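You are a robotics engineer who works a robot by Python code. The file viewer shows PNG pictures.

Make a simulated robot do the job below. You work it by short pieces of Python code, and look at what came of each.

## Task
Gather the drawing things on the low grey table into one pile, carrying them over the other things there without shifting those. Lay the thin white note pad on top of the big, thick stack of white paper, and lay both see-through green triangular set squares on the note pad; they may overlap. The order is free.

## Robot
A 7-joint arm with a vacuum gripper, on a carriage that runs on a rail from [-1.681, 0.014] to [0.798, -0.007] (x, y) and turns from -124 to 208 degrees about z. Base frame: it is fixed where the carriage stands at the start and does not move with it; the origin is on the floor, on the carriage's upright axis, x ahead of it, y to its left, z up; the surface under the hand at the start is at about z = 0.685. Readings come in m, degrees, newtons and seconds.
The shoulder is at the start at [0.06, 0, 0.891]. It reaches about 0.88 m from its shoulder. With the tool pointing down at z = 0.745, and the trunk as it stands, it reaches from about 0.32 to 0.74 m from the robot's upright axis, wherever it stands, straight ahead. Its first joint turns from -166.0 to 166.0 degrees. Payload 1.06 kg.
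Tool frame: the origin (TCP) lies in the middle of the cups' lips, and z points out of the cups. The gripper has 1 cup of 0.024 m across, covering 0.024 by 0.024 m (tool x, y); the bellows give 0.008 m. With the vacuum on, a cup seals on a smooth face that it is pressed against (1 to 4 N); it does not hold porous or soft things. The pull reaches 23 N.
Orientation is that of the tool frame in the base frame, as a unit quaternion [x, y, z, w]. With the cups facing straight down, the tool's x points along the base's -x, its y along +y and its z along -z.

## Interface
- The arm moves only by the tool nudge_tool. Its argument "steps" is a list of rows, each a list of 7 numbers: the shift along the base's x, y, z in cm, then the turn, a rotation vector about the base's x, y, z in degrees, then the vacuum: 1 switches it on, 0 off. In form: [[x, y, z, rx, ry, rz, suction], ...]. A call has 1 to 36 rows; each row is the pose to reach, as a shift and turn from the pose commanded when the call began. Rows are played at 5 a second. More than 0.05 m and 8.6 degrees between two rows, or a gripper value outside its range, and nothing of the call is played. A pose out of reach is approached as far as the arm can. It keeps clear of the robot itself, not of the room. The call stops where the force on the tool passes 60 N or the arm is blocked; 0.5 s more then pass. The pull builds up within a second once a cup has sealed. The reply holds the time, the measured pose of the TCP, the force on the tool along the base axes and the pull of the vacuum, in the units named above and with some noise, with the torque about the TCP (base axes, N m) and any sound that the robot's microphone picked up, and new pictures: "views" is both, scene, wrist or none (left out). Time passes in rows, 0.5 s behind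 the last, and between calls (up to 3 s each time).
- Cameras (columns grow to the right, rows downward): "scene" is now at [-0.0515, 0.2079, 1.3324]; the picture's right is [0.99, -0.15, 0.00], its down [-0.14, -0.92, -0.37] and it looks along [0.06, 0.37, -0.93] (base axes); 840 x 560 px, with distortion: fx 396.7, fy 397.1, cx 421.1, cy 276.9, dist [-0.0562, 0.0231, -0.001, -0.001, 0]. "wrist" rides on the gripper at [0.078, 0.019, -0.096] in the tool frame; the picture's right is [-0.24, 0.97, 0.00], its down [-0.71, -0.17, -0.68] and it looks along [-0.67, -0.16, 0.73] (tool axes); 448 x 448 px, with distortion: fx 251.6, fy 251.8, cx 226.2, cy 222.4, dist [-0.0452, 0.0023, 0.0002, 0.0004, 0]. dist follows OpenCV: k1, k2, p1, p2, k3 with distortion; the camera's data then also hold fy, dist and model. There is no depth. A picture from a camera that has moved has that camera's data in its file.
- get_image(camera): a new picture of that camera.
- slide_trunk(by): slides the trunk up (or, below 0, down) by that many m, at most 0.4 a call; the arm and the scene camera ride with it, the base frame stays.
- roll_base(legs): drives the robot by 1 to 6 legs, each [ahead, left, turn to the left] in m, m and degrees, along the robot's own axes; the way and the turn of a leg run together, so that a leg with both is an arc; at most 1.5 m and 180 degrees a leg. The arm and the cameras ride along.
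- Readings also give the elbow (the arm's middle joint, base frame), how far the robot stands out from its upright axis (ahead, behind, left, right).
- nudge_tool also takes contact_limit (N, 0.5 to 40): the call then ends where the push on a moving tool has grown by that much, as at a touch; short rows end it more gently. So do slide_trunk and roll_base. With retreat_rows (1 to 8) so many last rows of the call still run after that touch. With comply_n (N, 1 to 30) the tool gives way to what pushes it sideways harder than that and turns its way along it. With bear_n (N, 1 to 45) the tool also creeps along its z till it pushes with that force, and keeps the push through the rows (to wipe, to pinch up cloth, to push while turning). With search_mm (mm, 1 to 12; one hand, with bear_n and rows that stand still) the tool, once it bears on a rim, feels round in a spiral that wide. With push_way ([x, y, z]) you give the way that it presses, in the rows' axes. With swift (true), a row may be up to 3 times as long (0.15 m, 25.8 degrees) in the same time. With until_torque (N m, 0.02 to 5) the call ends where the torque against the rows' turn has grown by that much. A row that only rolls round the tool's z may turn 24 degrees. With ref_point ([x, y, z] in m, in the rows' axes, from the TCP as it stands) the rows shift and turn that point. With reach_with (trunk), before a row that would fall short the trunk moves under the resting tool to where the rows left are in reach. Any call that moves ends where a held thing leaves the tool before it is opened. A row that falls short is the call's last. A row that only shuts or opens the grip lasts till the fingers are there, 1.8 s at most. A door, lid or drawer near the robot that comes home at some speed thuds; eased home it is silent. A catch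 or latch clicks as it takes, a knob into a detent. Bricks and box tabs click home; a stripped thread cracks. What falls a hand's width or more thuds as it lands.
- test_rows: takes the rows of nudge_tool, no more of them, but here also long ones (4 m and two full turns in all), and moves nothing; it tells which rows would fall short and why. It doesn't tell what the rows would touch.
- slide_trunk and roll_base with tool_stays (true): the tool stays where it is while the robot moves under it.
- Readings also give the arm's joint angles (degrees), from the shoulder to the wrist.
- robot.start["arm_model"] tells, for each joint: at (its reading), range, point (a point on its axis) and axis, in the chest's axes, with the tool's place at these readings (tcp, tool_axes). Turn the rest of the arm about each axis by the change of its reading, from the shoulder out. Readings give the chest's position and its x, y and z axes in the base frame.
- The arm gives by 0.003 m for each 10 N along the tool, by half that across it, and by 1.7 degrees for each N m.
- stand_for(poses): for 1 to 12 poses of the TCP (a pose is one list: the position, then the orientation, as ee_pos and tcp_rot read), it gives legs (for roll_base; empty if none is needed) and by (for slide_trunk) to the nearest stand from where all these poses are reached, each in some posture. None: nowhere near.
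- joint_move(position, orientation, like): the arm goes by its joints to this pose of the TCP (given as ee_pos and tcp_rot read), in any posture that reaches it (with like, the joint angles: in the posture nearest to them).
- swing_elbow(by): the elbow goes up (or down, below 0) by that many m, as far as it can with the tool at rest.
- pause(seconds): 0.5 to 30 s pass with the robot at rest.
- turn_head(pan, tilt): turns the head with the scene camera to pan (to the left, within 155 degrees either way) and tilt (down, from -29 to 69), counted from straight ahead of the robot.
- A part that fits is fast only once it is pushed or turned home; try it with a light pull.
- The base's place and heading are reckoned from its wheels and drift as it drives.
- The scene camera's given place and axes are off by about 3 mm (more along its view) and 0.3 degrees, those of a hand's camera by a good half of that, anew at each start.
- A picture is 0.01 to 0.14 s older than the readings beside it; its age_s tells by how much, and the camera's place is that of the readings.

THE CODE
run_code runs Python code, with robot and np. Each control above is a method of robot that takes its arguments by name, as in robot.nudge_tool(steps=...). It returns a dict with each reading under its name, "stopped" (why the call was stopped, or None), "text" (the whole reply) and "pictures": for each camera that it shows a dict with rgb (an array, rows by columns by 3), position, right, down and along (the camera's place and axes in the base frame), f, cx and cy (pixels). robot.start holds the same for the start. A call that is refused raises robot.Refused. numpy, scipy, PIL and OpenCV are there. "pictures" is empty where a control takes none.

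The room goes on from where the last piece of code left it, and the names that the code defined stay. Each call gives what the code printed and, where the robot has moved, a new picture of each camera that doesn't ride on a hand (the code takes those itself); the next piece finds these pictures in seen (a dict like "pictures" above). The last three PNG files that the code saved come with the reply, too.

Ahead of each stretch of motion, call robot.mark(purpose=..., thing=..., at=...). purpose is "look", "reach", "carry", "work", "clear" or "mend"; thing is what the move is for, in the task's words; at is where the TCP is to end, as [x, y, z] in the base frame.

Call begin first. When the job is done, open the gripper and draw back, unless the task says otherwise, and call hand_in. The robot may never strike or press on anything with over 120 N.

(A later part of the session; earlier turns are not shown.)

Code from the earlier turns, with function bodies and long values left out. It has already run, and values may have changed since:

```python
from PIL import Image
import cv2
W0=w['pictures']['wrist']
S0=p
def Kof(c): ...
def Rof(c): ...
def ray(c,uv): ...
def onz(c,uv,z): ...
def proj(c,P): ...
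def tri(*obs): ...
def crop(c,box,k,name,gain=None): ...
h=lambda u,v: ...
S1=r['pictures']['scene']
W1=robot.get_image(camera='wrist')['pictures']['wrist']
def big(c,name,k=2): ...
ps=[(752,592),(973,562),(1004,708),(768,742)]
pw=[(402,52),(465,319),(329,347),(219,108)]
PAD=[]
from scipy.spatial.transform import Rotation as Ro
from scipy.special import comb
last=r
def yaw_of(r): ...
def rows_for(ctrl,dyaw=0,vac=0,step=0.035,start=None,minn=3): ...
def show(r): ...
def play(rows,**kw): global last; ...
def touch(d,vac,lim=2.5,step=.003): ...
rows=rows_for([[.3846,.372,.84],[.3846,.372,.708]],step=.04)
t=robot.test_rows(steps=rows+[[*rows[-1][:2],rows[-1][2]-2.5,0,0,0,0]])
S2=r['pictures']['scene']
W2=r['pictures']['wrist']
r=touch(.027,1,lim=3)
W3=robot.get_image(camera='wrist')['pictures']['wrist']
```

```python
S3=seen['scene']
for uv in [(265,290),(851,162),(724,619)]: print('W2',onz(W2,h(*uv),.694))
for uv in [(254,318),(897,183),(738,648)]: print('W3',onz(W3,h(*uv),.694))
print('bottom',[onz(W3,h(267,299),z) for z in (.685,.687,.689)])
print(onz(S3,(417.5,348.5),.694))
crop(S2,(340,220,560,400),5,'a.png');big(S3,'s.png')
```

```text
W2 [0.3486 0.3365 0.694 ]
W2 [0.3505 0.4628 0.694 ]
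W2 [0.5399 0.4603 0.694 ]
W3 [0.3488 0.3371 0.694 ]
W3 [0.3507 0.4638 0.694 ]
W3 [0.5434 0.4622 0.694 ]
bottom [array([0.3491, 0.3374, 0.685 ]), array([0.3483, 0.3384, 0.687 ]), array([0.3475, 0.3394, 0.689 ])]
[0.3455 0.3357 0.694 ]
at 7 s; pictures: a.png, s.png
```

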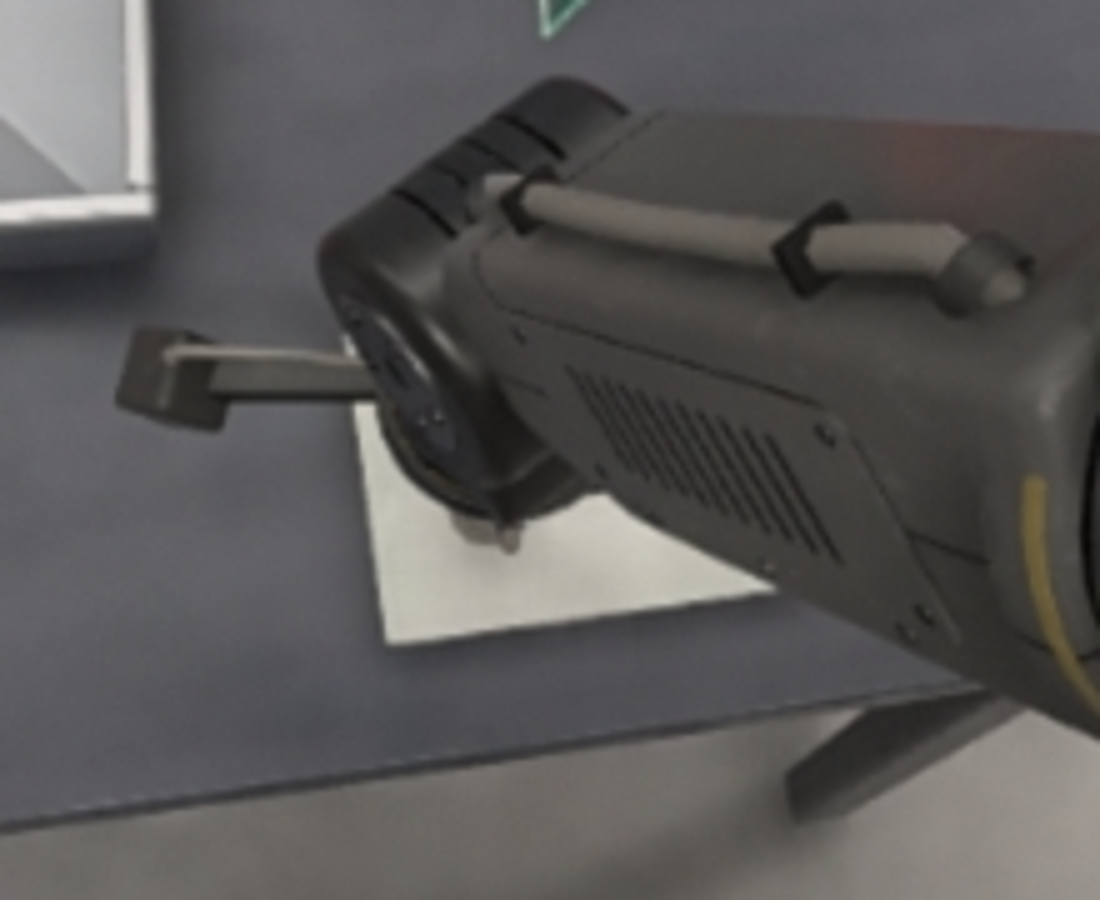

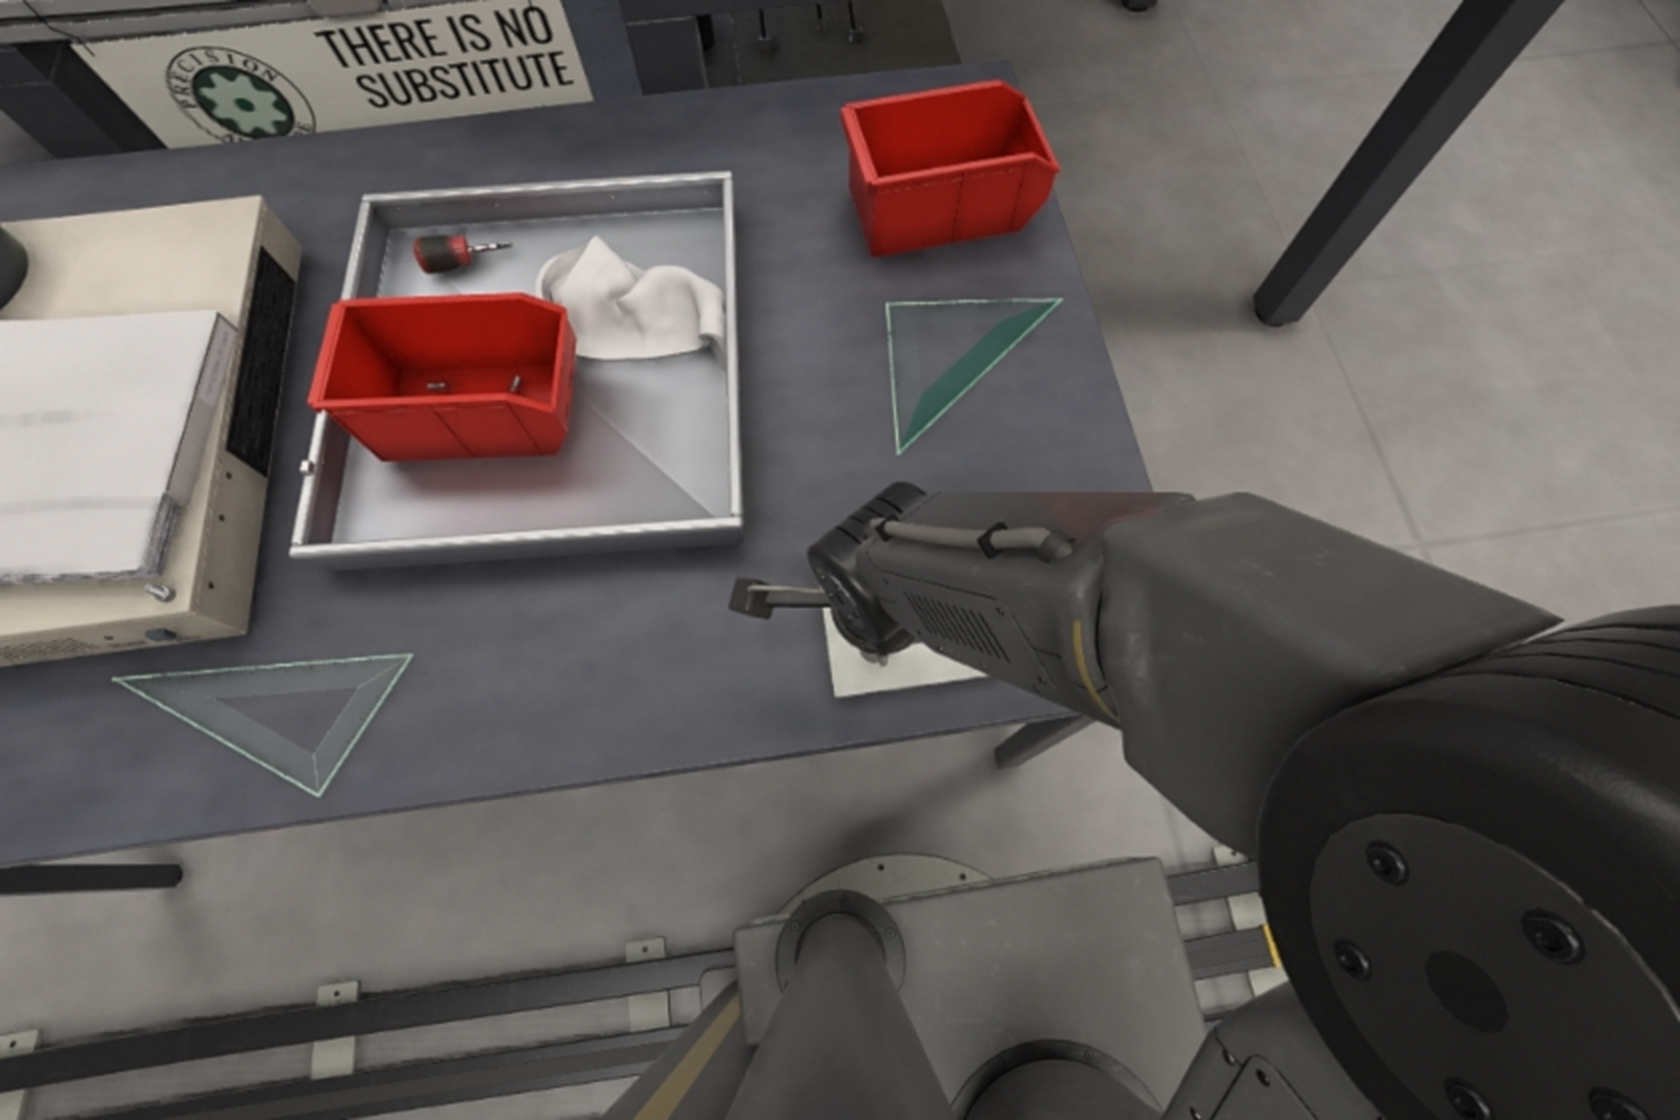

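```python
robot.mark(purpose='mend',thing='thin white note pad',at=[0.4455,0.399,0.694])
p=np.array(last['ee_pos'])
rows=[[0,0,0,0,0,0,0]]*2+rows_for([[p[0],p[1],.722],[.4455,.399,.722],[.4455,.399,.704]],step=.022)
r=play(rows,views='wrist'); W4=r['pictures']['wrist']; big(W4,'w.png')
```

```text
{'time_s': 9.6, 'ee_pos': [0.4456, 0.3987, 0.7037], 'tcp_rot': [0.0, 1.0, 0.0, 0.001], 'contact_force': [-0.6, -0.2, -0.9], 'wrist_torque': [-0.01, 0.01, 0.0], 'pull': 0.1, 'stopped': None, 'joint angles': [-64.5, 29.1, 28.8, 120.3, -23.5, 36.0, 109.4]} []
at 10 s; pictures: scene, w.png
```

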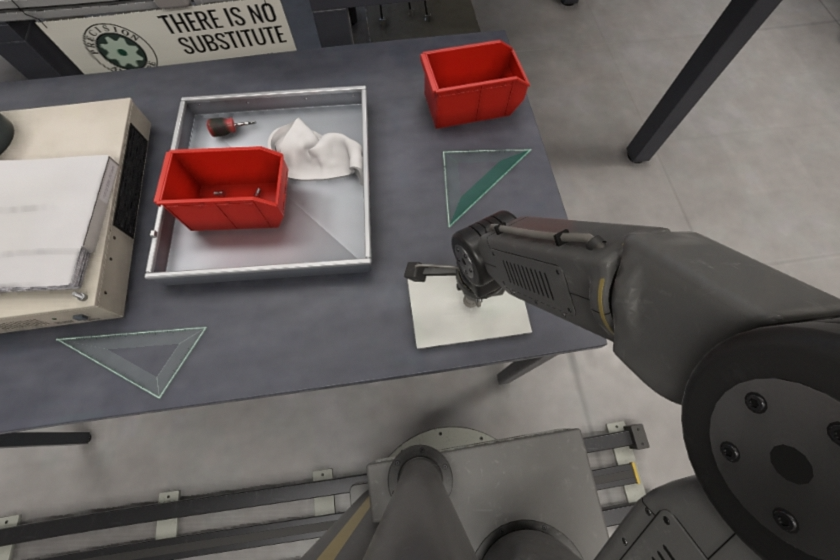

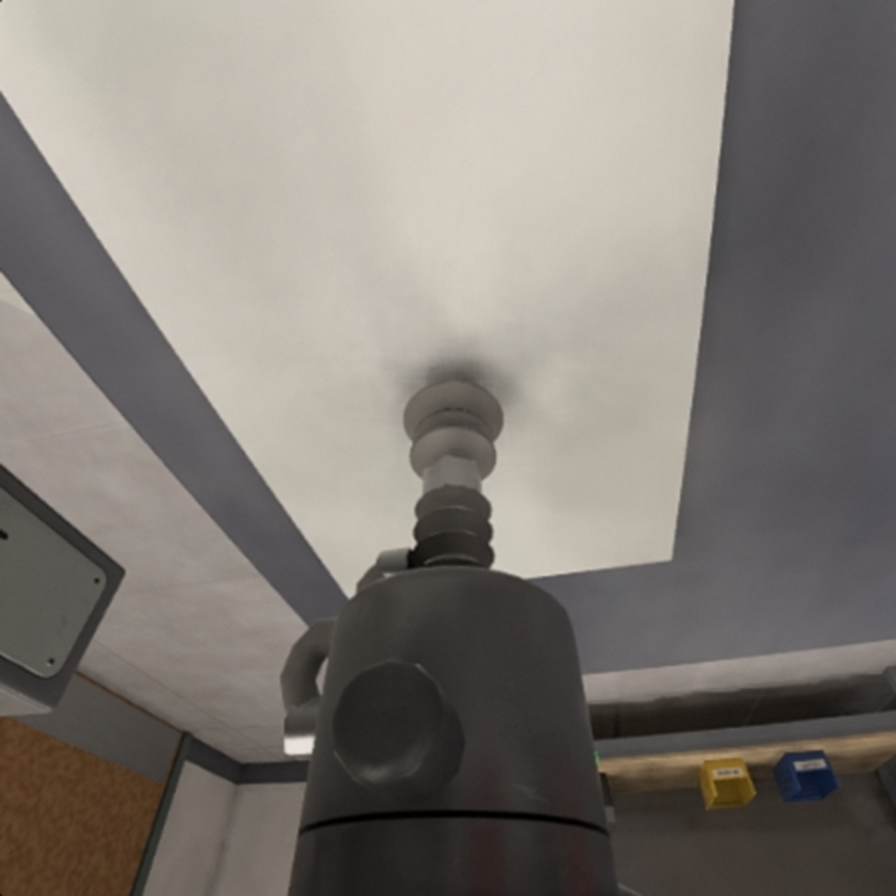

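```python
print(onz(W4,h(673,560),.694))
robot.mark(purpose='reach',thing='thin white note pad',at=[0.4455,0.399,0.694])
r=touch(.015,1,lim=3)
Q=np.array([onz(S0,h(*uv),.788) for uv in [(226,518),(648,500),(661,256),(285,277)]]);print(Q,Q.mean(0))
print([np.degrees(np.arctan2(*(Q[j]-Q[i])[1::-1])) for i,j in((0,1),(3,2),(1,2),(0,3))])
p=np.array(last['ee_pos'])
rows=rows_for([[p[0],p[1],.84],[.42,.45,.88],[.355,.612,.88]],dyaw=-5,vac=1,step=.035)
print(robot.test_rows(steps=rows)['text'])
```

```text
[0.5422 0.4618 0.694 ]
{'time_s': 11.2, 'ee_pos': [0.4461, 0.3999, 0.6941], 'tcp_rot': [0.0, 1.0, 0.0, 0.001], 'contact_force': [-0.1, 1.4, 0.0], 'wrist_torque': [-0.01, 0.0, -0.03], 'pull': 23.1, 'stopped': "stopped in row 5: the force on the tool changed by as much as was asked; the commanded pose now lies on the row's line, as far along as the tool got", 'joint angles': [-65.4, 30.4, 27.7, 120.4, -24.5, 34.6, 110.3]} []
[[-0.4846  0.525   0.788 ]
 [-0.1586  0.4903  0.788 ]
 [-0.134   0.7271  0.788 ]
 [-0.4662  0.7588  0.788 ]] [-0.3109  0.6253  0.788 ]
[np.float64(-6.086390752915196), np.float64(-5.450837465164286), np.float64(84.05667424247257), np.float64(85.50346221272383)]
every row is in reach
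at 11 s; pictures: scene
```

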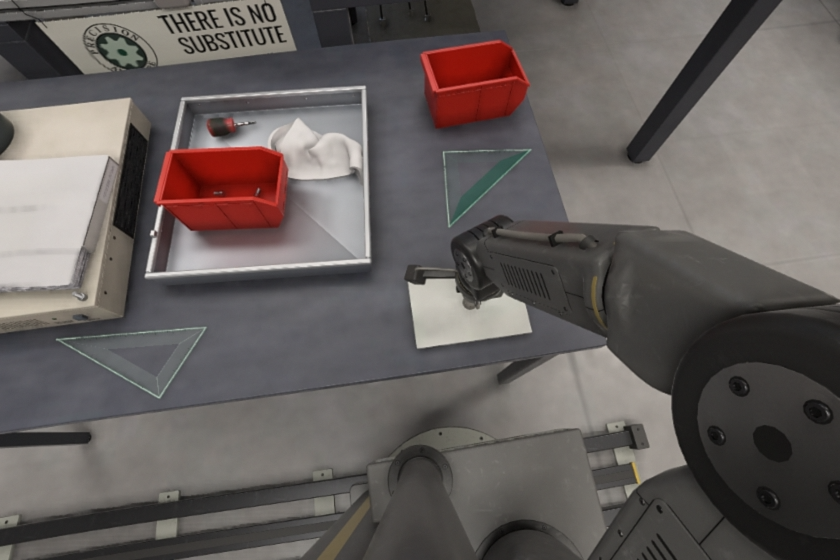

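```python
robot.mark(purpose='carry',thing='thin white note pad',at=[-0.31,0.622,0.797])
r=play(rows,views='wrist'); big(r['pictures']['wrist'],'w.png')
```

```text
{'time_s': 14.6, 'ee_pos': [0.3548, 0.6112, 0.8808], 'tcp_rot': [0.043, 0.999, -0.001, 0.001], 'contact_force': [0.6, -0.2, -1.8], 'wrist_torque': [0.02, 0.0, 0.02], 'pull': 22.8, 'stopped': None, 'joint angles': [-85.9, 50.6, 29.2, 48.8, -22.4, 85.0, 112.2]} []
at 15 s; pictures: scene, w.png
```

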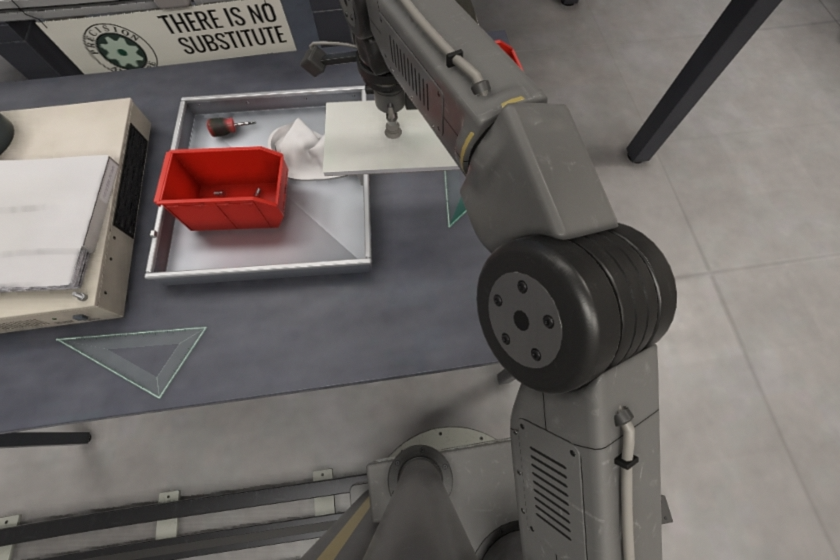

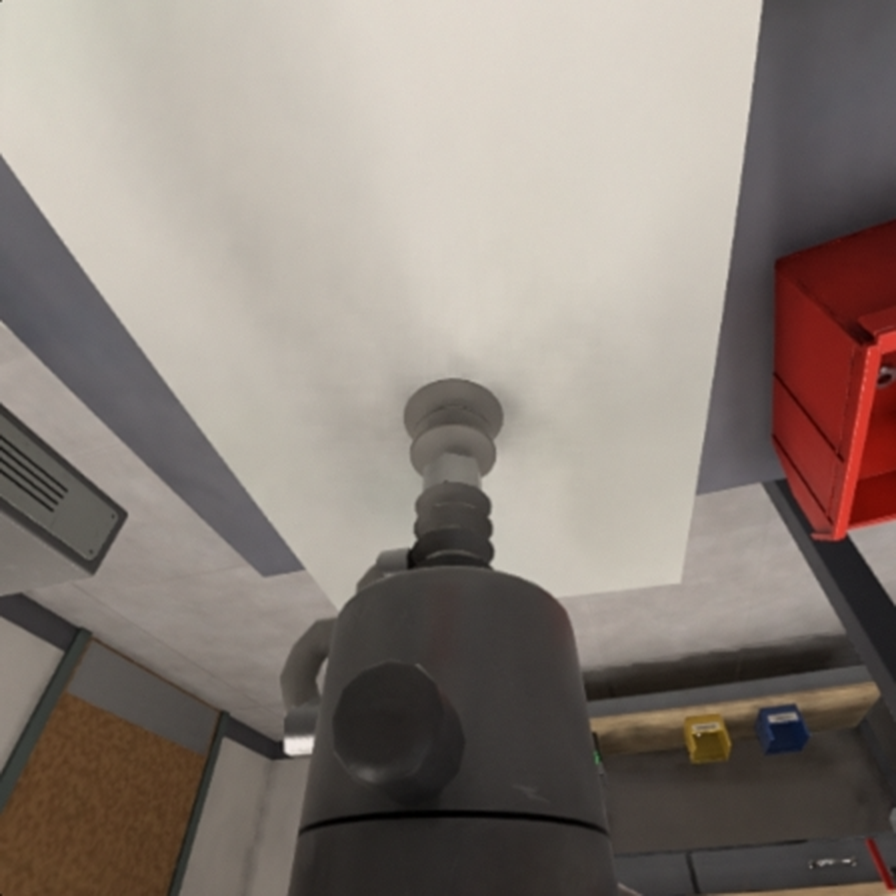

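```python
robot.mark(purpose='carry',thing='thin white note pad',at=[-0.31,0.622,0.797])
last=r=robot.roll_base(legs=[[-0.664,0.0,0]]);print(r['text'])
S5=r['pictures']['scene'];big(S5,'s.png')
W5=robot.get_image(camera='wrist')['pictures']['wrist'];big(W5,'w.png')
```

```text
time_s: 18.3
ee_pos: [-0.3042, 0.6163, 0.8817]
tcp_rot: [0.051, 0.999, -0.001, 0.001]
contact_force: [-1.0, 0.7, -0.9]
wrist_torque: [0.0, 0.02, -0.03]
pull: 22.8
joint angles: [-85.9, 50.5, 29.1, 48.9, -22.3, 84.9, 112.7]
elbow: [-0.2183, 0.2791, 1.0775]
trunk travel left (down, up): [-0.298, 0.292]
robot x, y, heading: [-0.2852, 0.0051, -0.6]
stands out: [1.291, 1.61, 0.662, 0.219]
chest position: [-0.2821, 0.0027, 0.8896]
chest axes: [[0.9999, -0.0124, -0.0001], [0.0124, 0.9999, 0.0], [0.0001, 0.0, 1.0]]
head pan, tilt: [81.3, 68.1]
at 18 s; pictures: scene, s.png, w.png
```

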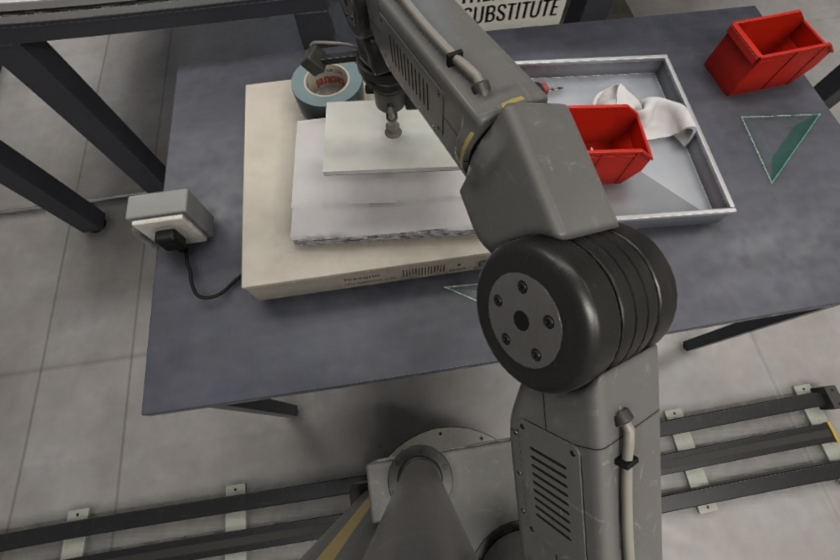

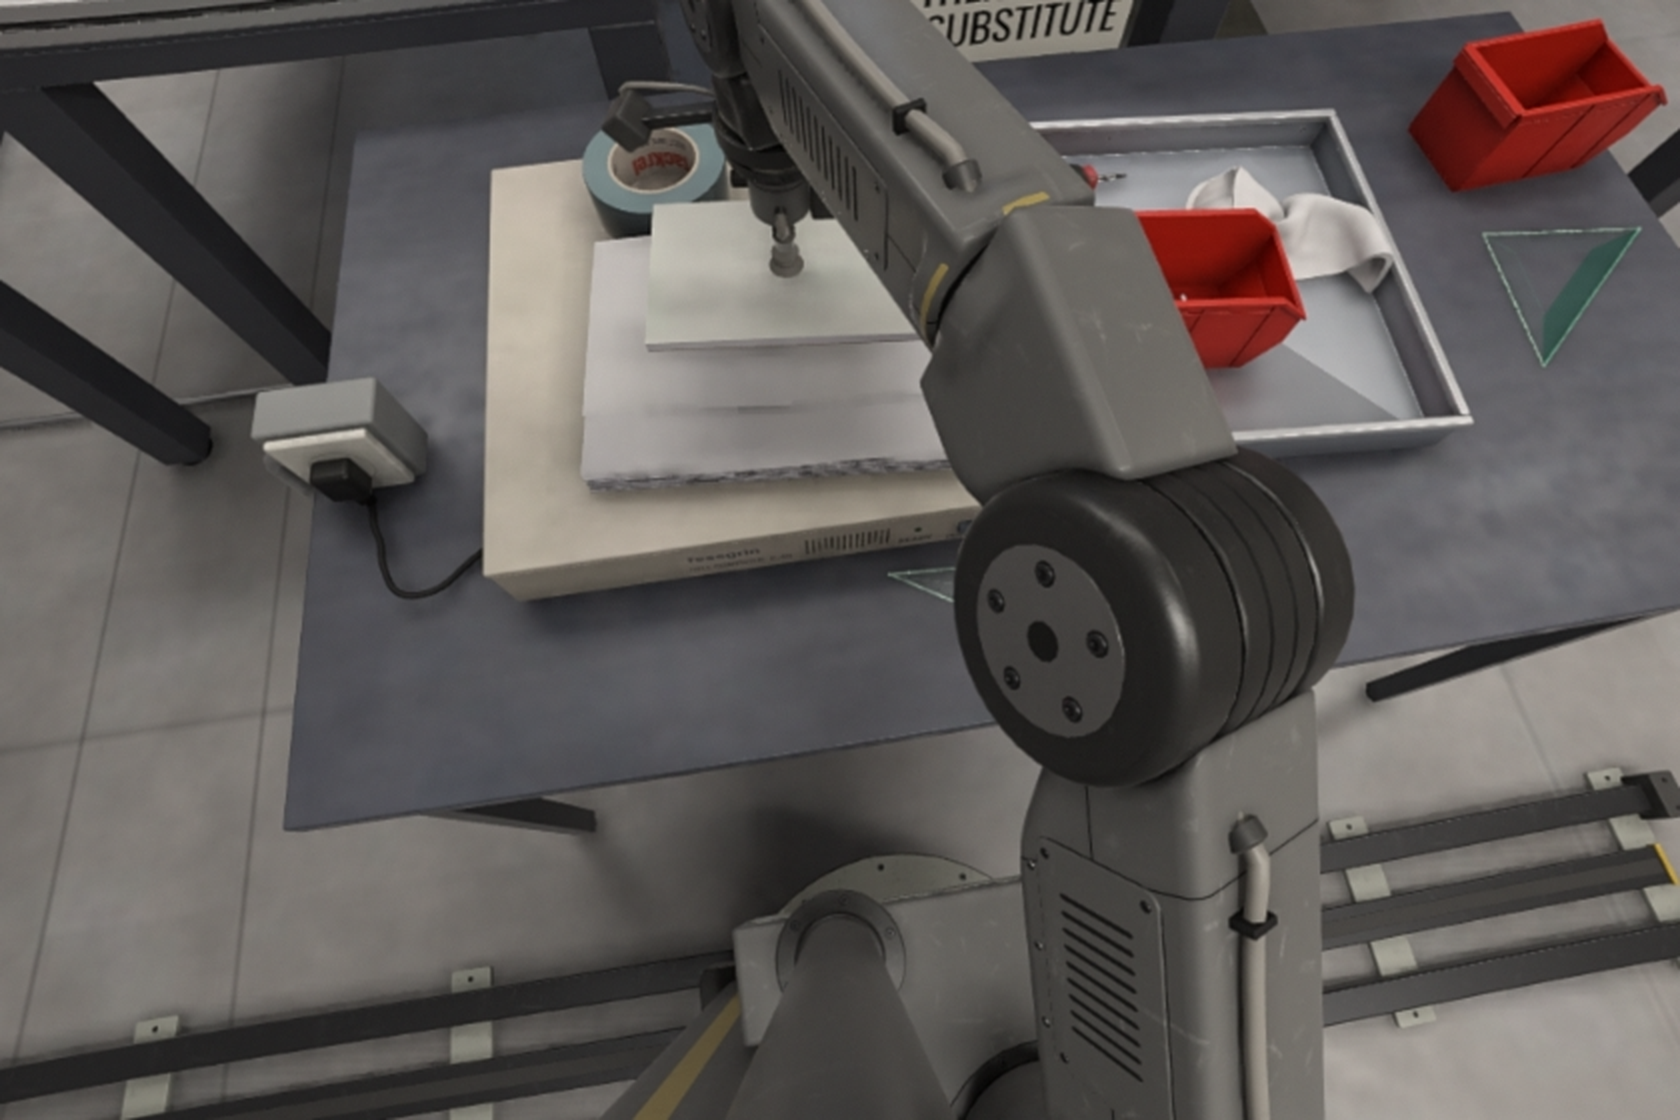

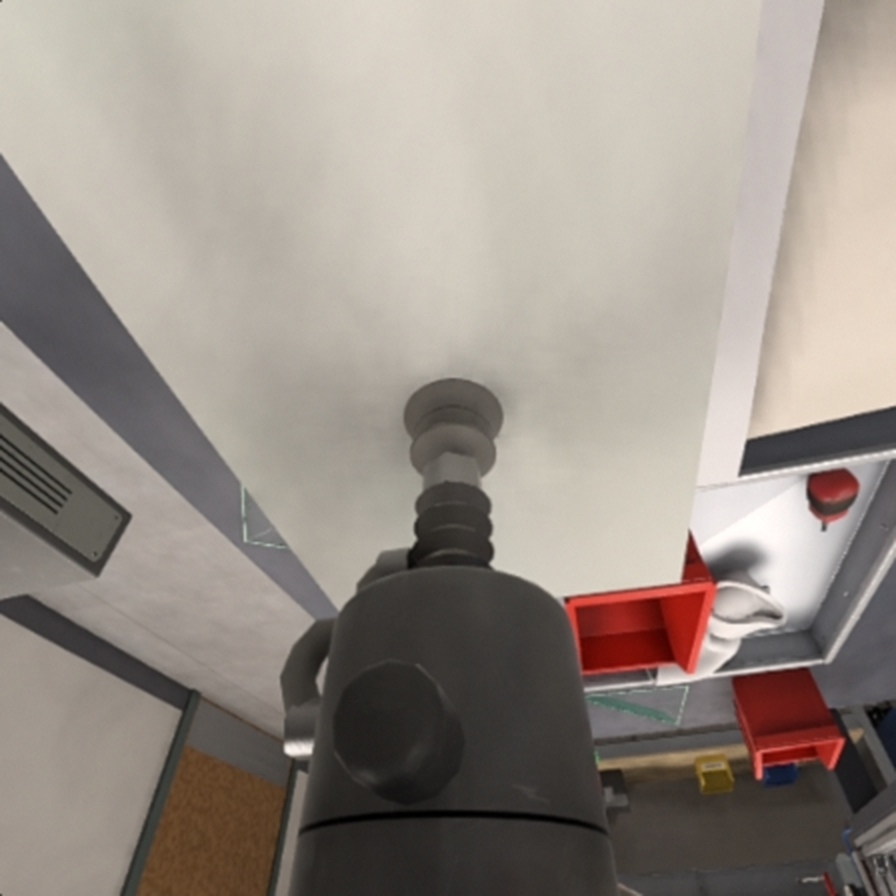

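```python
print(tri((S0,h(226,518)),(S5,h(582,476))),tri((S0,h(285,277)),(S5,h(595,241))))
print(onz(S5,h(582,476),.788),onz(S5,h(595,241),.788),onz(W5,h(738,479),.788))
print('sq1 tip',onz(S5,h(888,574),.687),onz(S0,h(566,618),.687),onz(W5,h(245,543),.687))
rows=rows_for([[-.310,.622,.85],[-.310,.622,.812]],vac=1,step=.025)
print(robot.test_rows(steps=rows)['text'])
```

```text
(array([-0.4833,  0.5235,  0.7894]), [np.float64(0.000574325650843844), np.float64(0.0005743256508437322)]) (array([-0.4626,  0.7538,  0.7928]), [np.float64(7.775895536033966e-05), np.float64(7.775895536046153e-05)])
[-0.4836  0.5237  0.788 ] [-0.4637  0.7585  0.788 ] [-0.1346  0.7273  0.788 ]
sq1 tip [-0.2528  0.4419  0.687 ] [-0.2549  0.4415  0.687 ] [-0.0655  0.3185  0.687 ]
every row is in reach
at 18 s; pictures: scene
```

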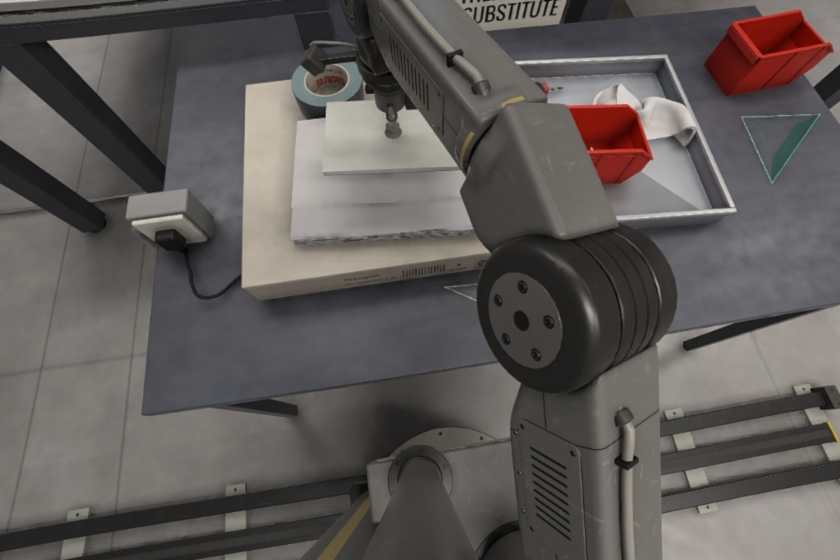

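```python
robot.mark(purpose='carry',thing='thin white note pad',at=[-0.31,0.622,0.797])
play(rows)
r=touch(.033,1,lim=3)
W6=robot.get_image(camera='wrist')['pictures']['wrist'];big(W6,'w.png')
```

```text
{'time_s': 19.7, 'ee_pos': [-0.3107, 0.6223, 0.8108], 'tcp_rot': [0.051, 0.999, -0.001, 0.001], 'contact_force': [0.5, -0.2, -1.5], 'wrist_torque': [0.02, 0.01, 0.01], 'pull': 22.7, 'stopped': None, 'joint angles': [-86.1, 54.0, 27.6, 54.4, -22.8, 76.2, 114.1]} []
{'time_s': 21.5, 'ee_pos': [-0.3115, 0.6222, 0.7973], 'tcp_rot': [0.051, 0.999, -0.001, 0.001], 'contact_force': [0.2, -0.5, -0.7], 'wrist_torque': [0.0, 0.0, 0.01], 'pull': 23.1, 'stopped': "stopped in row 7: the force on the tool changed by as much as was asked; the commanded pose now lies on the row's line, as far along as the tool got", 'joint angles': [-86.1, 54.7, 27.2, 55.3, -22.9, 74.6, 114.3]} []
at 22 s; pictures: scene, w.png
```

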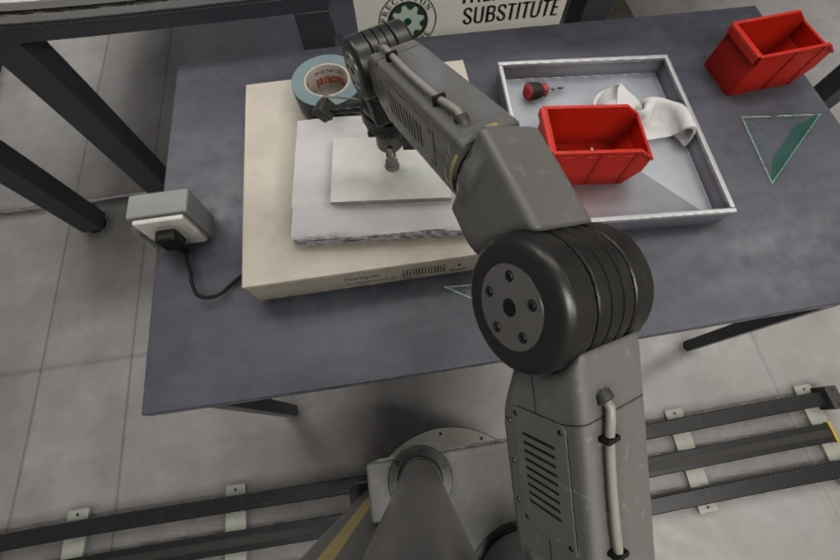

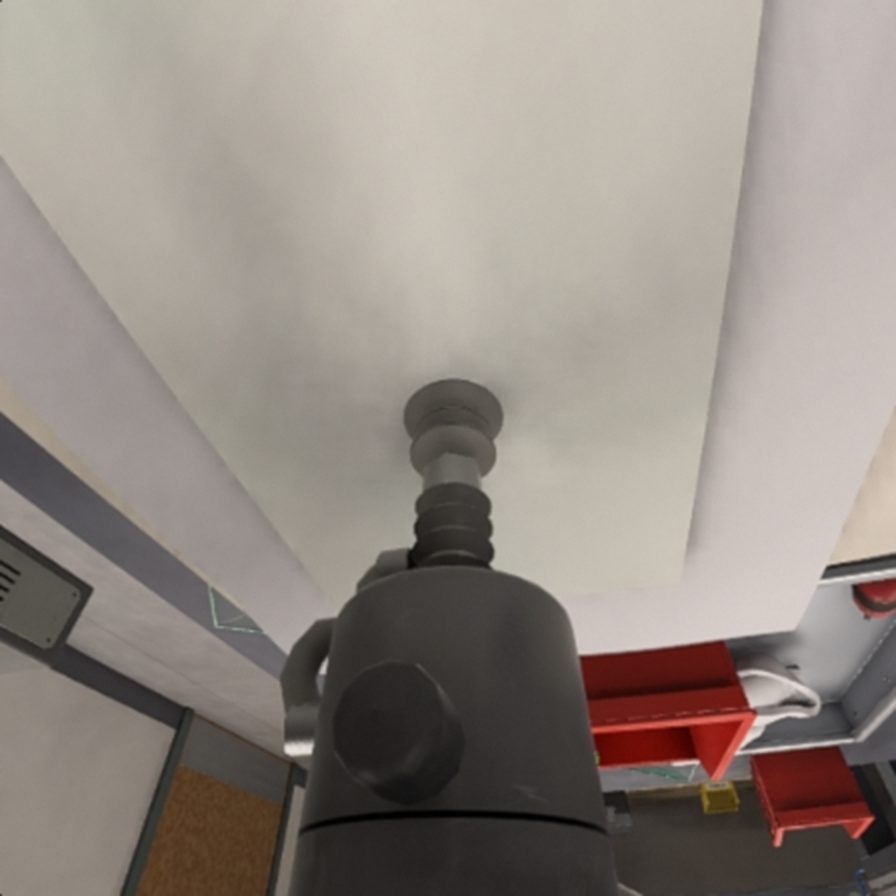

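```python
p=np.array(last['ee_pos']); PADC=p.copy()
rows=rows_for([[p[0],p[1],.89],[-.20,.43,.90],[-.181,.41,.84],[-.181,.417,.735]],dyaw=16,vac=0,step=.04)
print(np.array(rows)[:,:3]/100+p)
t=robot.test_rows(steps=rows+[[*rows[-1][:2],rows[-1][2]-5,0,0,16,0]])['text'];print(t)
if 'every row' in t:
    robot.mark(purpose='clear',thing='thin white note pad',at=list(map(float,p)))
    play([[0,0,0,0,0,0,0]])
    robot.mark(purpose='reach',thing='near green set square',at=[-.181,.417,.688])
    r=play(rows,views='both');W7=r['pictures']['wrist'];S7=r['pictures']['scene'];big(W7,'w.png');big(S7,'s.png')
```

```text
[[-0.3114  0.622   0.8026]
 [-0.3094  0.6186  0.8171]
 [-0.3027  0.6071  0.8357]
 [-0.2905  0.5863  0.8524]
 [-0.274   0.5586  0.864 ]
 [-0.255   0.5268  0.8695]
 [-0.2346  0.4935  0.8678]
 [-0.2147  0.4617  0.8571]
 [-0.1979  0.4361  0.8359]
 [-0.1874  0.4216  0.8069]
 [-0.1828  0.4166  0.7783]
 [-0.1813  0.4161  0.7553]
 [-0.181   0.4167  0.7403]
 [-0.181   0.417   0.735 ]]
every row is in reach
{'time_s': 22.2, 'ee_pos': [-0.3115, 0.6222, 0.7973], 'tcp_rot': [0.051, 0.999, -0.001, 0.001], 'contact_force': [0.3, 0.1, -0.9], 'wrist_torque': [0.04, 0.03, 0.01], 'pull': 0.1, 'stopped': None, 'joint angles': [-86.1, 54.7, 27.2, 55.3, -22.9, 74.6, 114.3]} []
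{'time_s': 25.5, 'ee_pos': [-0.1785, 0.4176, 0.734], 'tcp_rot': [-0.087, 0.996, 0.0, -0.001], 'contact_force': [0.2, 0.3, -0.3], 'wrist_torque': [-0.03, 0.02, -0.01], 'pull': 0.1, 'stopped': None, 'joint angles': [-60.2, 26.8, 28.5, 116.6, -18.9, 41.1, 89.8]} []
at 25 s; pictures: scene, w.png, s.png
```

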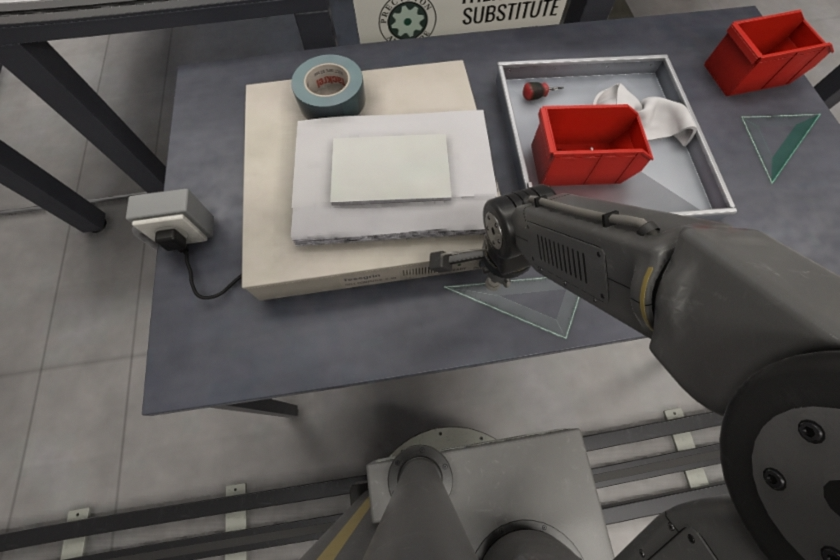

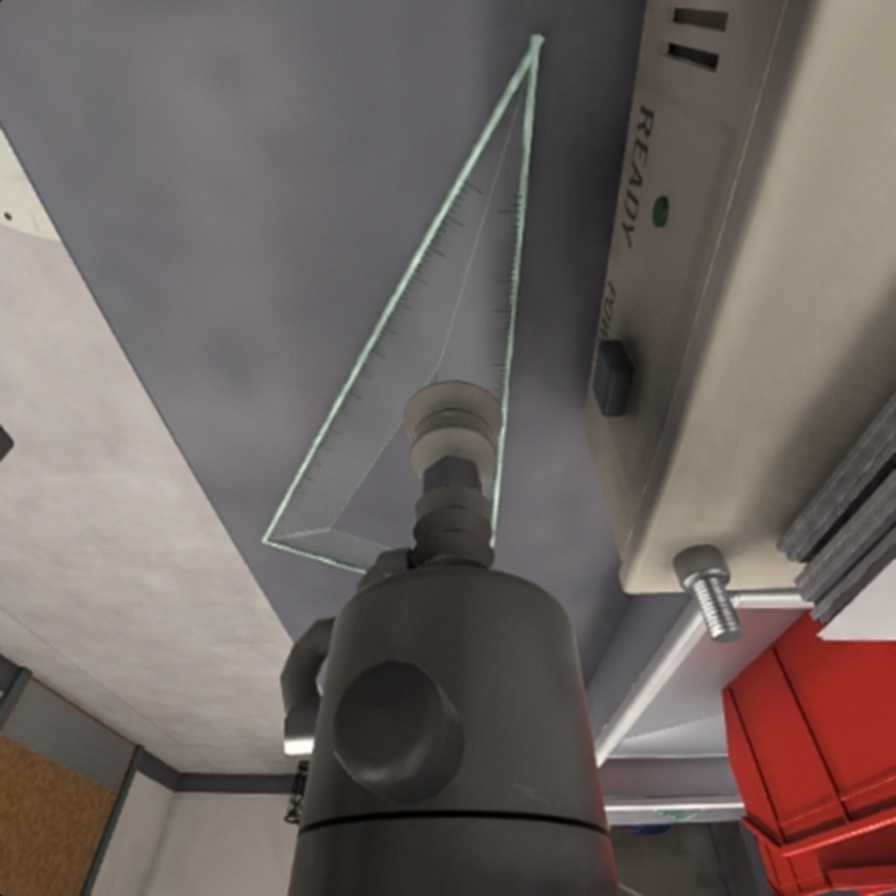

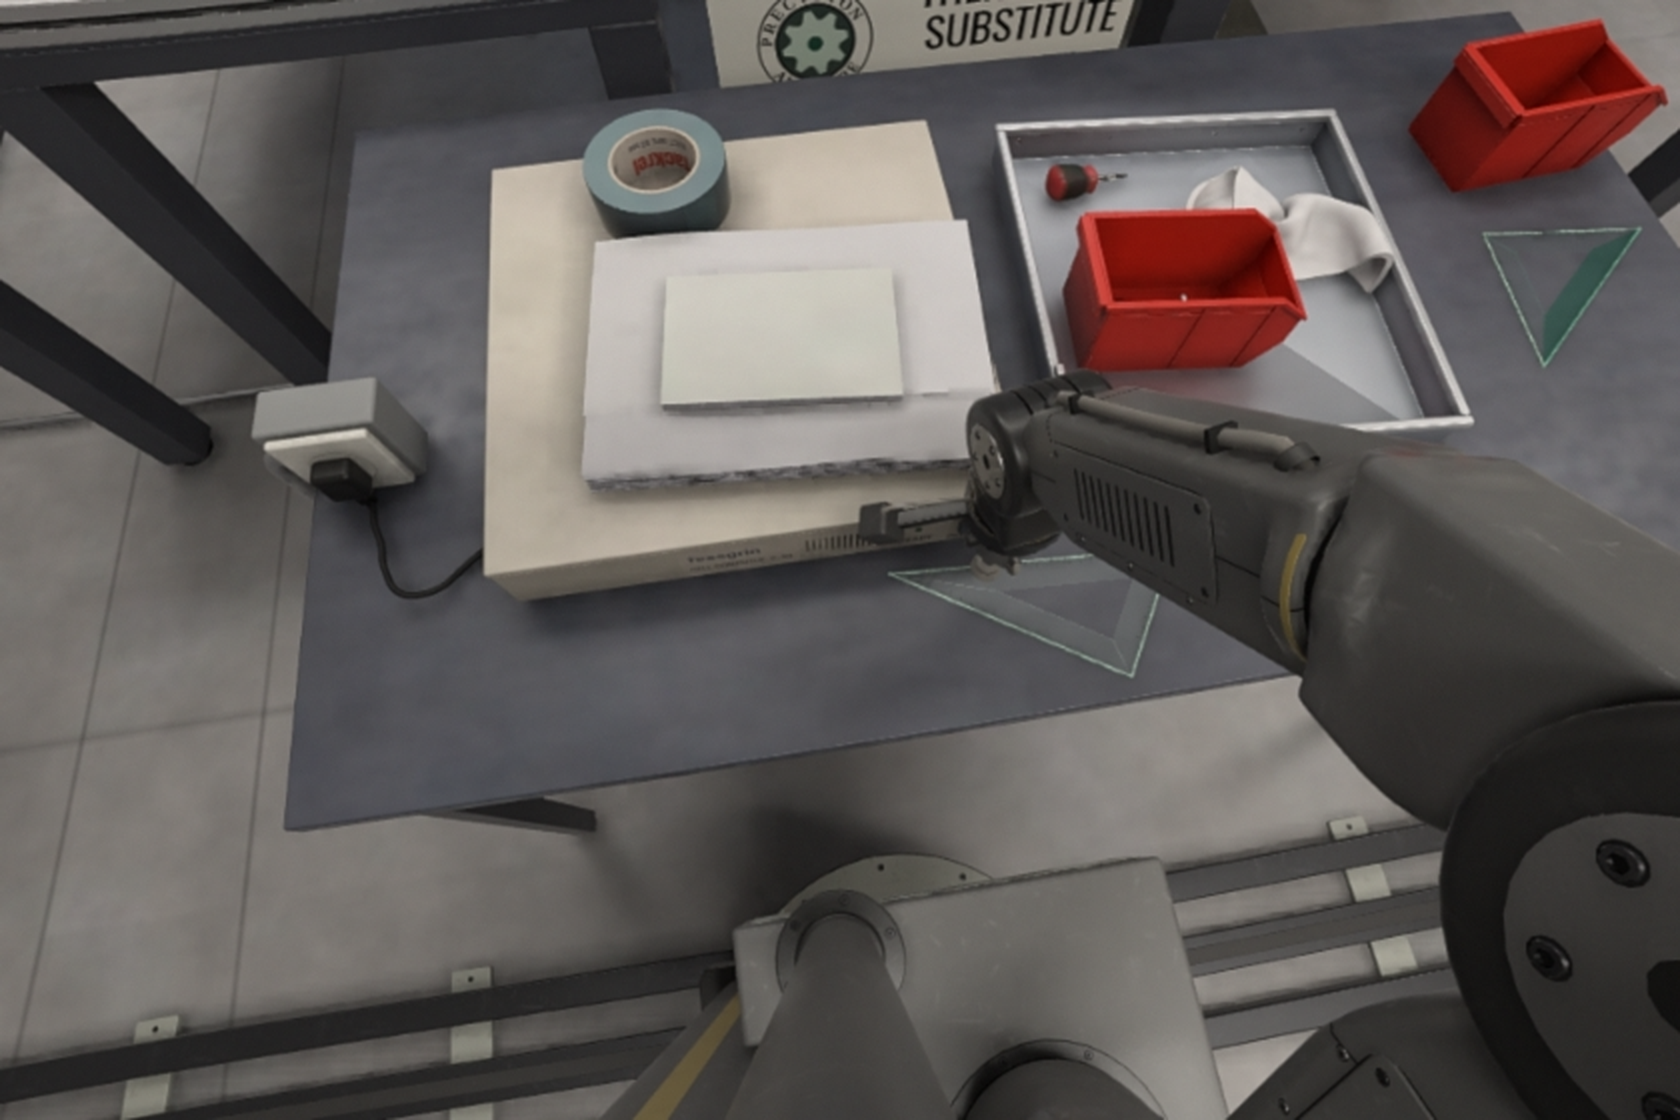

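```python
z=.688
for n,uv in dict(a=(539,36),c=(263,542),ia=(436,372),ic=(329,529),hyp=(497,540),hyp2=(519,280)).items(): print(n,onz(W7,h(*uv),z))
print(onz(S7,h(888,574),z),onz(S7,h(1132,677),z))
print('tcp in wrist',proj(W7,last['ee_pos'])*2+.5)
print('box corner',[onz(W7,h(620,590),zz) for zz in(.755,.76)], 'button',tri((W7,h(612,380)),(S0,h(632,572))))
print('screw',tri((W7,h(700,565)),(S0,h(657,527))))
PADQ=np.array([onz(S7,h(*uv),.797) for uv in[(661,404),(903,396),(892,267),(666,275)]]);print(PADQ,PADQ.mean(0))
def ortho(c,x0,x1,y0,y1,z,s=4000):
    X,Y=np.meshgrid(np.arange(x0,x1,1/s),np.arange(y1,y0,-1/s))
    uv=proj(c,np.c_[X.ravel(),Y.ravel(),np.full(X.size,z)]).reshape(*X.shape,2).astype(np.float32)
    return cv2.remap(c['rgb'],uv[...,0],uv[...,1],cv2.INTER_CUBIC)
o=ortho(W7,-.27,-.03,.30,.48,z)
g=(-.180,.4172);cv2.circle(o,(int((g[0]+.27)*4000),int((.48-g[1])*4000)),48,(255,0,0),1)
Image.fromarray(o).save('o.png')
```

```text
a [-0.2503  0.441   0.688 ]
c [-0.0694  0.3197  0.688 ]
ia [-0.161   0.4104  0.688 ]
ic [-0.0776  0.3538  0.688 ]
hyp [-0.0646  0.4308  0.688 ]
hyp2 [-0.1924  0.4378  0.688 ]
[-0.2534  0.4417  0.688 ] [-0.0696  0.3185  0.688 ]
tcp in wrist [[453.9935 419.0319]]
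box corner [array([-0.1307,  0.4614,  0.755 ]), array([-0.1392,  0.4588,  0.76  ])] button (array([-0.1864,  0.4562,  0.7319]), [np.float64(0.0003215623092397541), np.float64(0.00032156230923975913)])
screw (array([-0.157 ,  0.4752,  0.7655]), [np.float64(0.0020217716215923534), np.float64(0.0020217716215921618)])
[[-0.4171  0.5725  0.797 ]
 [-0.2271  0.5484  0.797 ]
 [-0.2113  0.6776  0.797 ]
 [-0.4033  0.701   0.797 ]] [-0.3147  0.6249  0.797 ]
at 25 s; pictures: o.png
```

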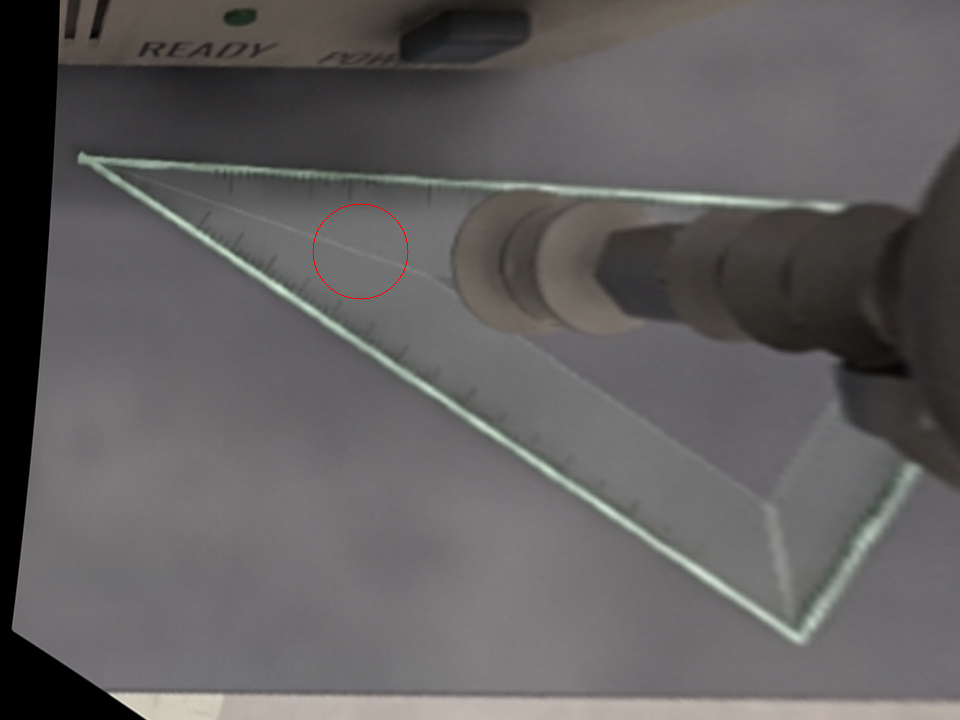

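```python
robot.mark(purpose='reach',thing='near green set square',at=[-.179,.4168,.688])
p=np.array(last['ee_pos']); d=(np.array([-.179,.4168])-p[:2])*100
zs=list(np.arange(.5,3.6,.5))+list(np.arange(3.8,5.3,.3))
r=play([[d[0]*min(1,zz/2),d[1]*min(1,zz/2),-zz,0,0,0,1 if zz>3 else 0] for zz in zs],contact_limit=3,views='wrist')
W8=r['pictures']['wrist'];big(W8,'w.png')
```

```text
{'time_s': 28.6, 'ee_pos': [-0.178, 0.4153, 0.6863], 'tcp_rot': [-0.086, 0.996, 0.0, -0.001], 'contact_force': [0.5, -0.7, 3.1], 'wrist_torque': [0.02, 0.01, 0.01], 'pull': 22.7, 'stopped': "stopped in row 12: the force on the tool changed by as much as was asked; the commanded pose now lies on the row's line, as far along as the tool got", 'joint angles': [-62.2, 33.0, 26.0, 117.2, -24.4, 35.1, 94.2]} []
at 29 s; pictures: scene, w.png
```

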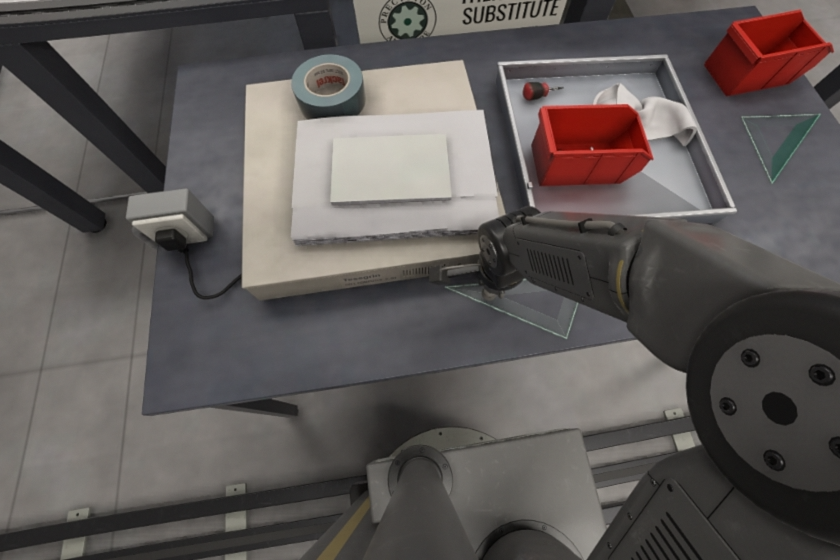

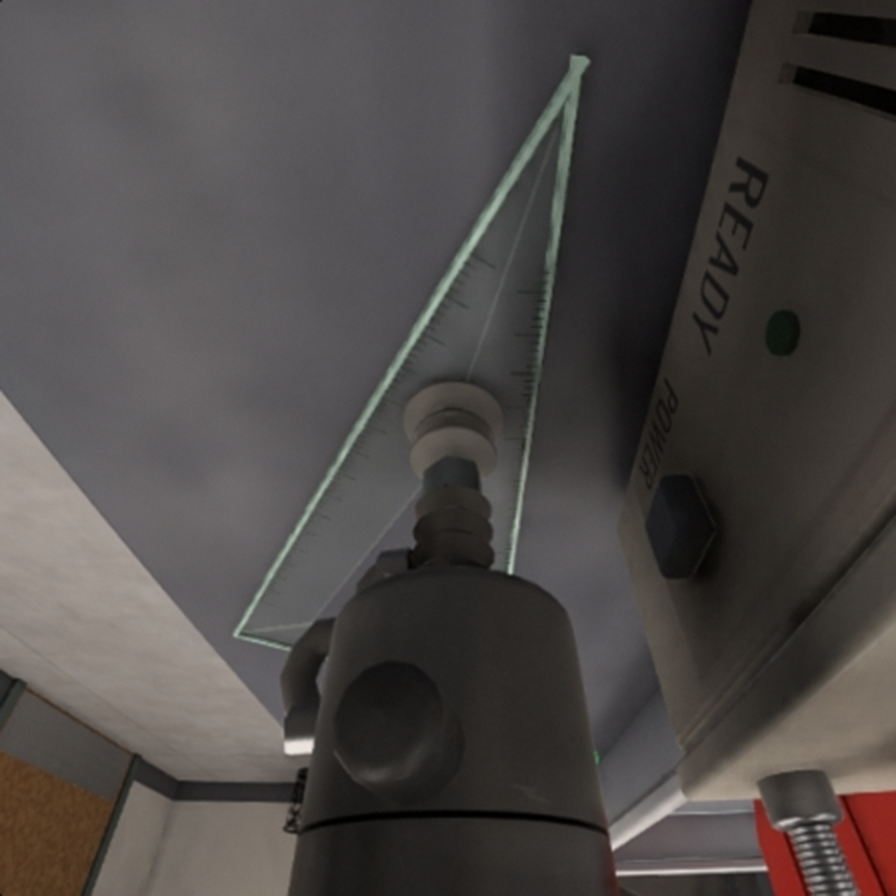

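```python
def R2(d): a=np.radians(d);return np.array([[np.cos(a),-np.sin(a)],[np.sin(a),np.cos(a)]])
def late_yaw(rows,dyaw,f0=.35,f1=.95):
    N=len(rows)
    for i,row in enumerate(rows):
        u=np.clip(((i+1)/N-f0)/(f1-f0),0,1);row[5]=float(dyaw*(3*u*u-2*u**3))
    return rows
p=np.array(last['ee_pos'])
SQ1=np.array([[-.2505,.441],[.001,.4265],[-.0695,.3195]])-p[:2]
pc=np.array([-.3125,.623]);pyaw=-6.8;dy=27.1
goal=pc+R2(pyaw)@np.array([.093,-.060])-R2(dy)@SQ1[2];print(goal)
rows=late_yaw(rows_for([[p[0],p[1]-.01,.80],[p[0],p[1]-.03,.92],[-.27,.5,.90],[*goal,.90],[*goal,.835]],vac=1,step=.032),dy)
for row in rows:
    q=p+np.array(row[:3])/100;print(q,round(row[5],1),(q[:2]+SQ1@R2(row[5]).T)[:2].ravel())
t=robot.test_rows(steps=rows)['text'];print(t)
if 'every row' in t:
    robot.mark(purpose='carry',thing='near green set square',at=[float(goal[0]),float(goal[1]),.80])
    r=play(rows,views='both');W9=r['pictures']['wrist'];S9=r['pictures']['scene'];big(W9,'w.png');crop(S9,(270,70,520,260),5,'s.png')
```

```text
[-0.3675  0.5883]
[-0.178   0.415   0.6892] 0.0 [-0.2505  0.4407  0.001   0.4262]
[-0.178   0.4143  0.6973] 0.0 [-0.2505  0.44    0.001   0.4255]
[-0.1781  0.4131  0.7103] 0.0 [-0.2506  0.4388  0.0009  0.4243]
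[-0.1783  0.4116  0.7275] 0.0 [-0.2508  0.4373  0.0007  0.4228]
[-0.1791  0.4103  0.7483] 0.0 [-0.2516  0.436  -0.0001  0.4215]
[-0.181   0.4097  0.7722] 0.0 [-0.2535  0.4354 -0.002   0.4209]
[-0.185   0.4111  0.7984] 0.0 [-0.2575  0.4368 -0.006   0.4223]
[-0.1925  0.4161  0.8254] 0.2 [-0.2651  0.4415 -0.0135  0.428 ]
[-0.2049  0.4267  0.8503] 1.3 [-0.2779  0.4508 -0.0262  0.4419]
[-0.2221  0.4431  0.8696] 3.1 [-0.2959  0.4649 -0.044   0.464 ]
[-0.2422  0.4632  0.8819] 5.5 [-0.3169  0.4818 -0.0651  0.4915]
[-0.2633  0.4846  0.8883] 8.3 [-0.3388  0.4995 -0.0878  0.5217]
[-0.2842  0.5059  0.8902] 11.5 [-0.3604  0.5167 -0.111   0.5525]
[-0.3042  0.5262  0.8887] 14.7 [-0.3808  0.5327 -0.1338  0.5824]
[-0.3226  0.5448  0.8845] 17.8 [-0.3995  0.547  -0.1557  0.6103]
[-0.339   0.561   0.8778] 20.8 [-0.4159  0.5593 -0.1756  0.6349]
[-0.3524  0.574   0.8686] 23.3 [-0.4291  0.5689 -0.1925  0.6552]
[-0.3617  0.5829  0.8573] 25.4 [-0.4383  0.5751 -0.2048  0.6697]
[-0.3663  0.5871  0.8459] 26.7 [-0.4426  0.5776 -0.2113  0.6775]
[-0.3674  0.5882  0.8379] 27.1 [-0.4437  0.578  -0.2132  0.6797]
[-0.3675  0.5883  0.835 ] 27.1 [-0.4437  0.5781 -0.2132  0.6798]
every row is in reach
{'time_s': 33.1, 'ee_pos': [-0.3685, 0.5888, 0.8356], 'tcp_rot': [-0.319, 0.948, 0.001, 0.001], 'contact_force': [-0.8, 0.4, -1.0], 'wrist_torque': [0.01, 0.0, 0.0], 'pull': 23.6, 'stopped': None, 'joint angles': [-86.6, 49.6, 35.5, 61.3, -27.2, 76.5, 80.4]} []
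at 33 s; pictures: scene, w.png, s.png
```

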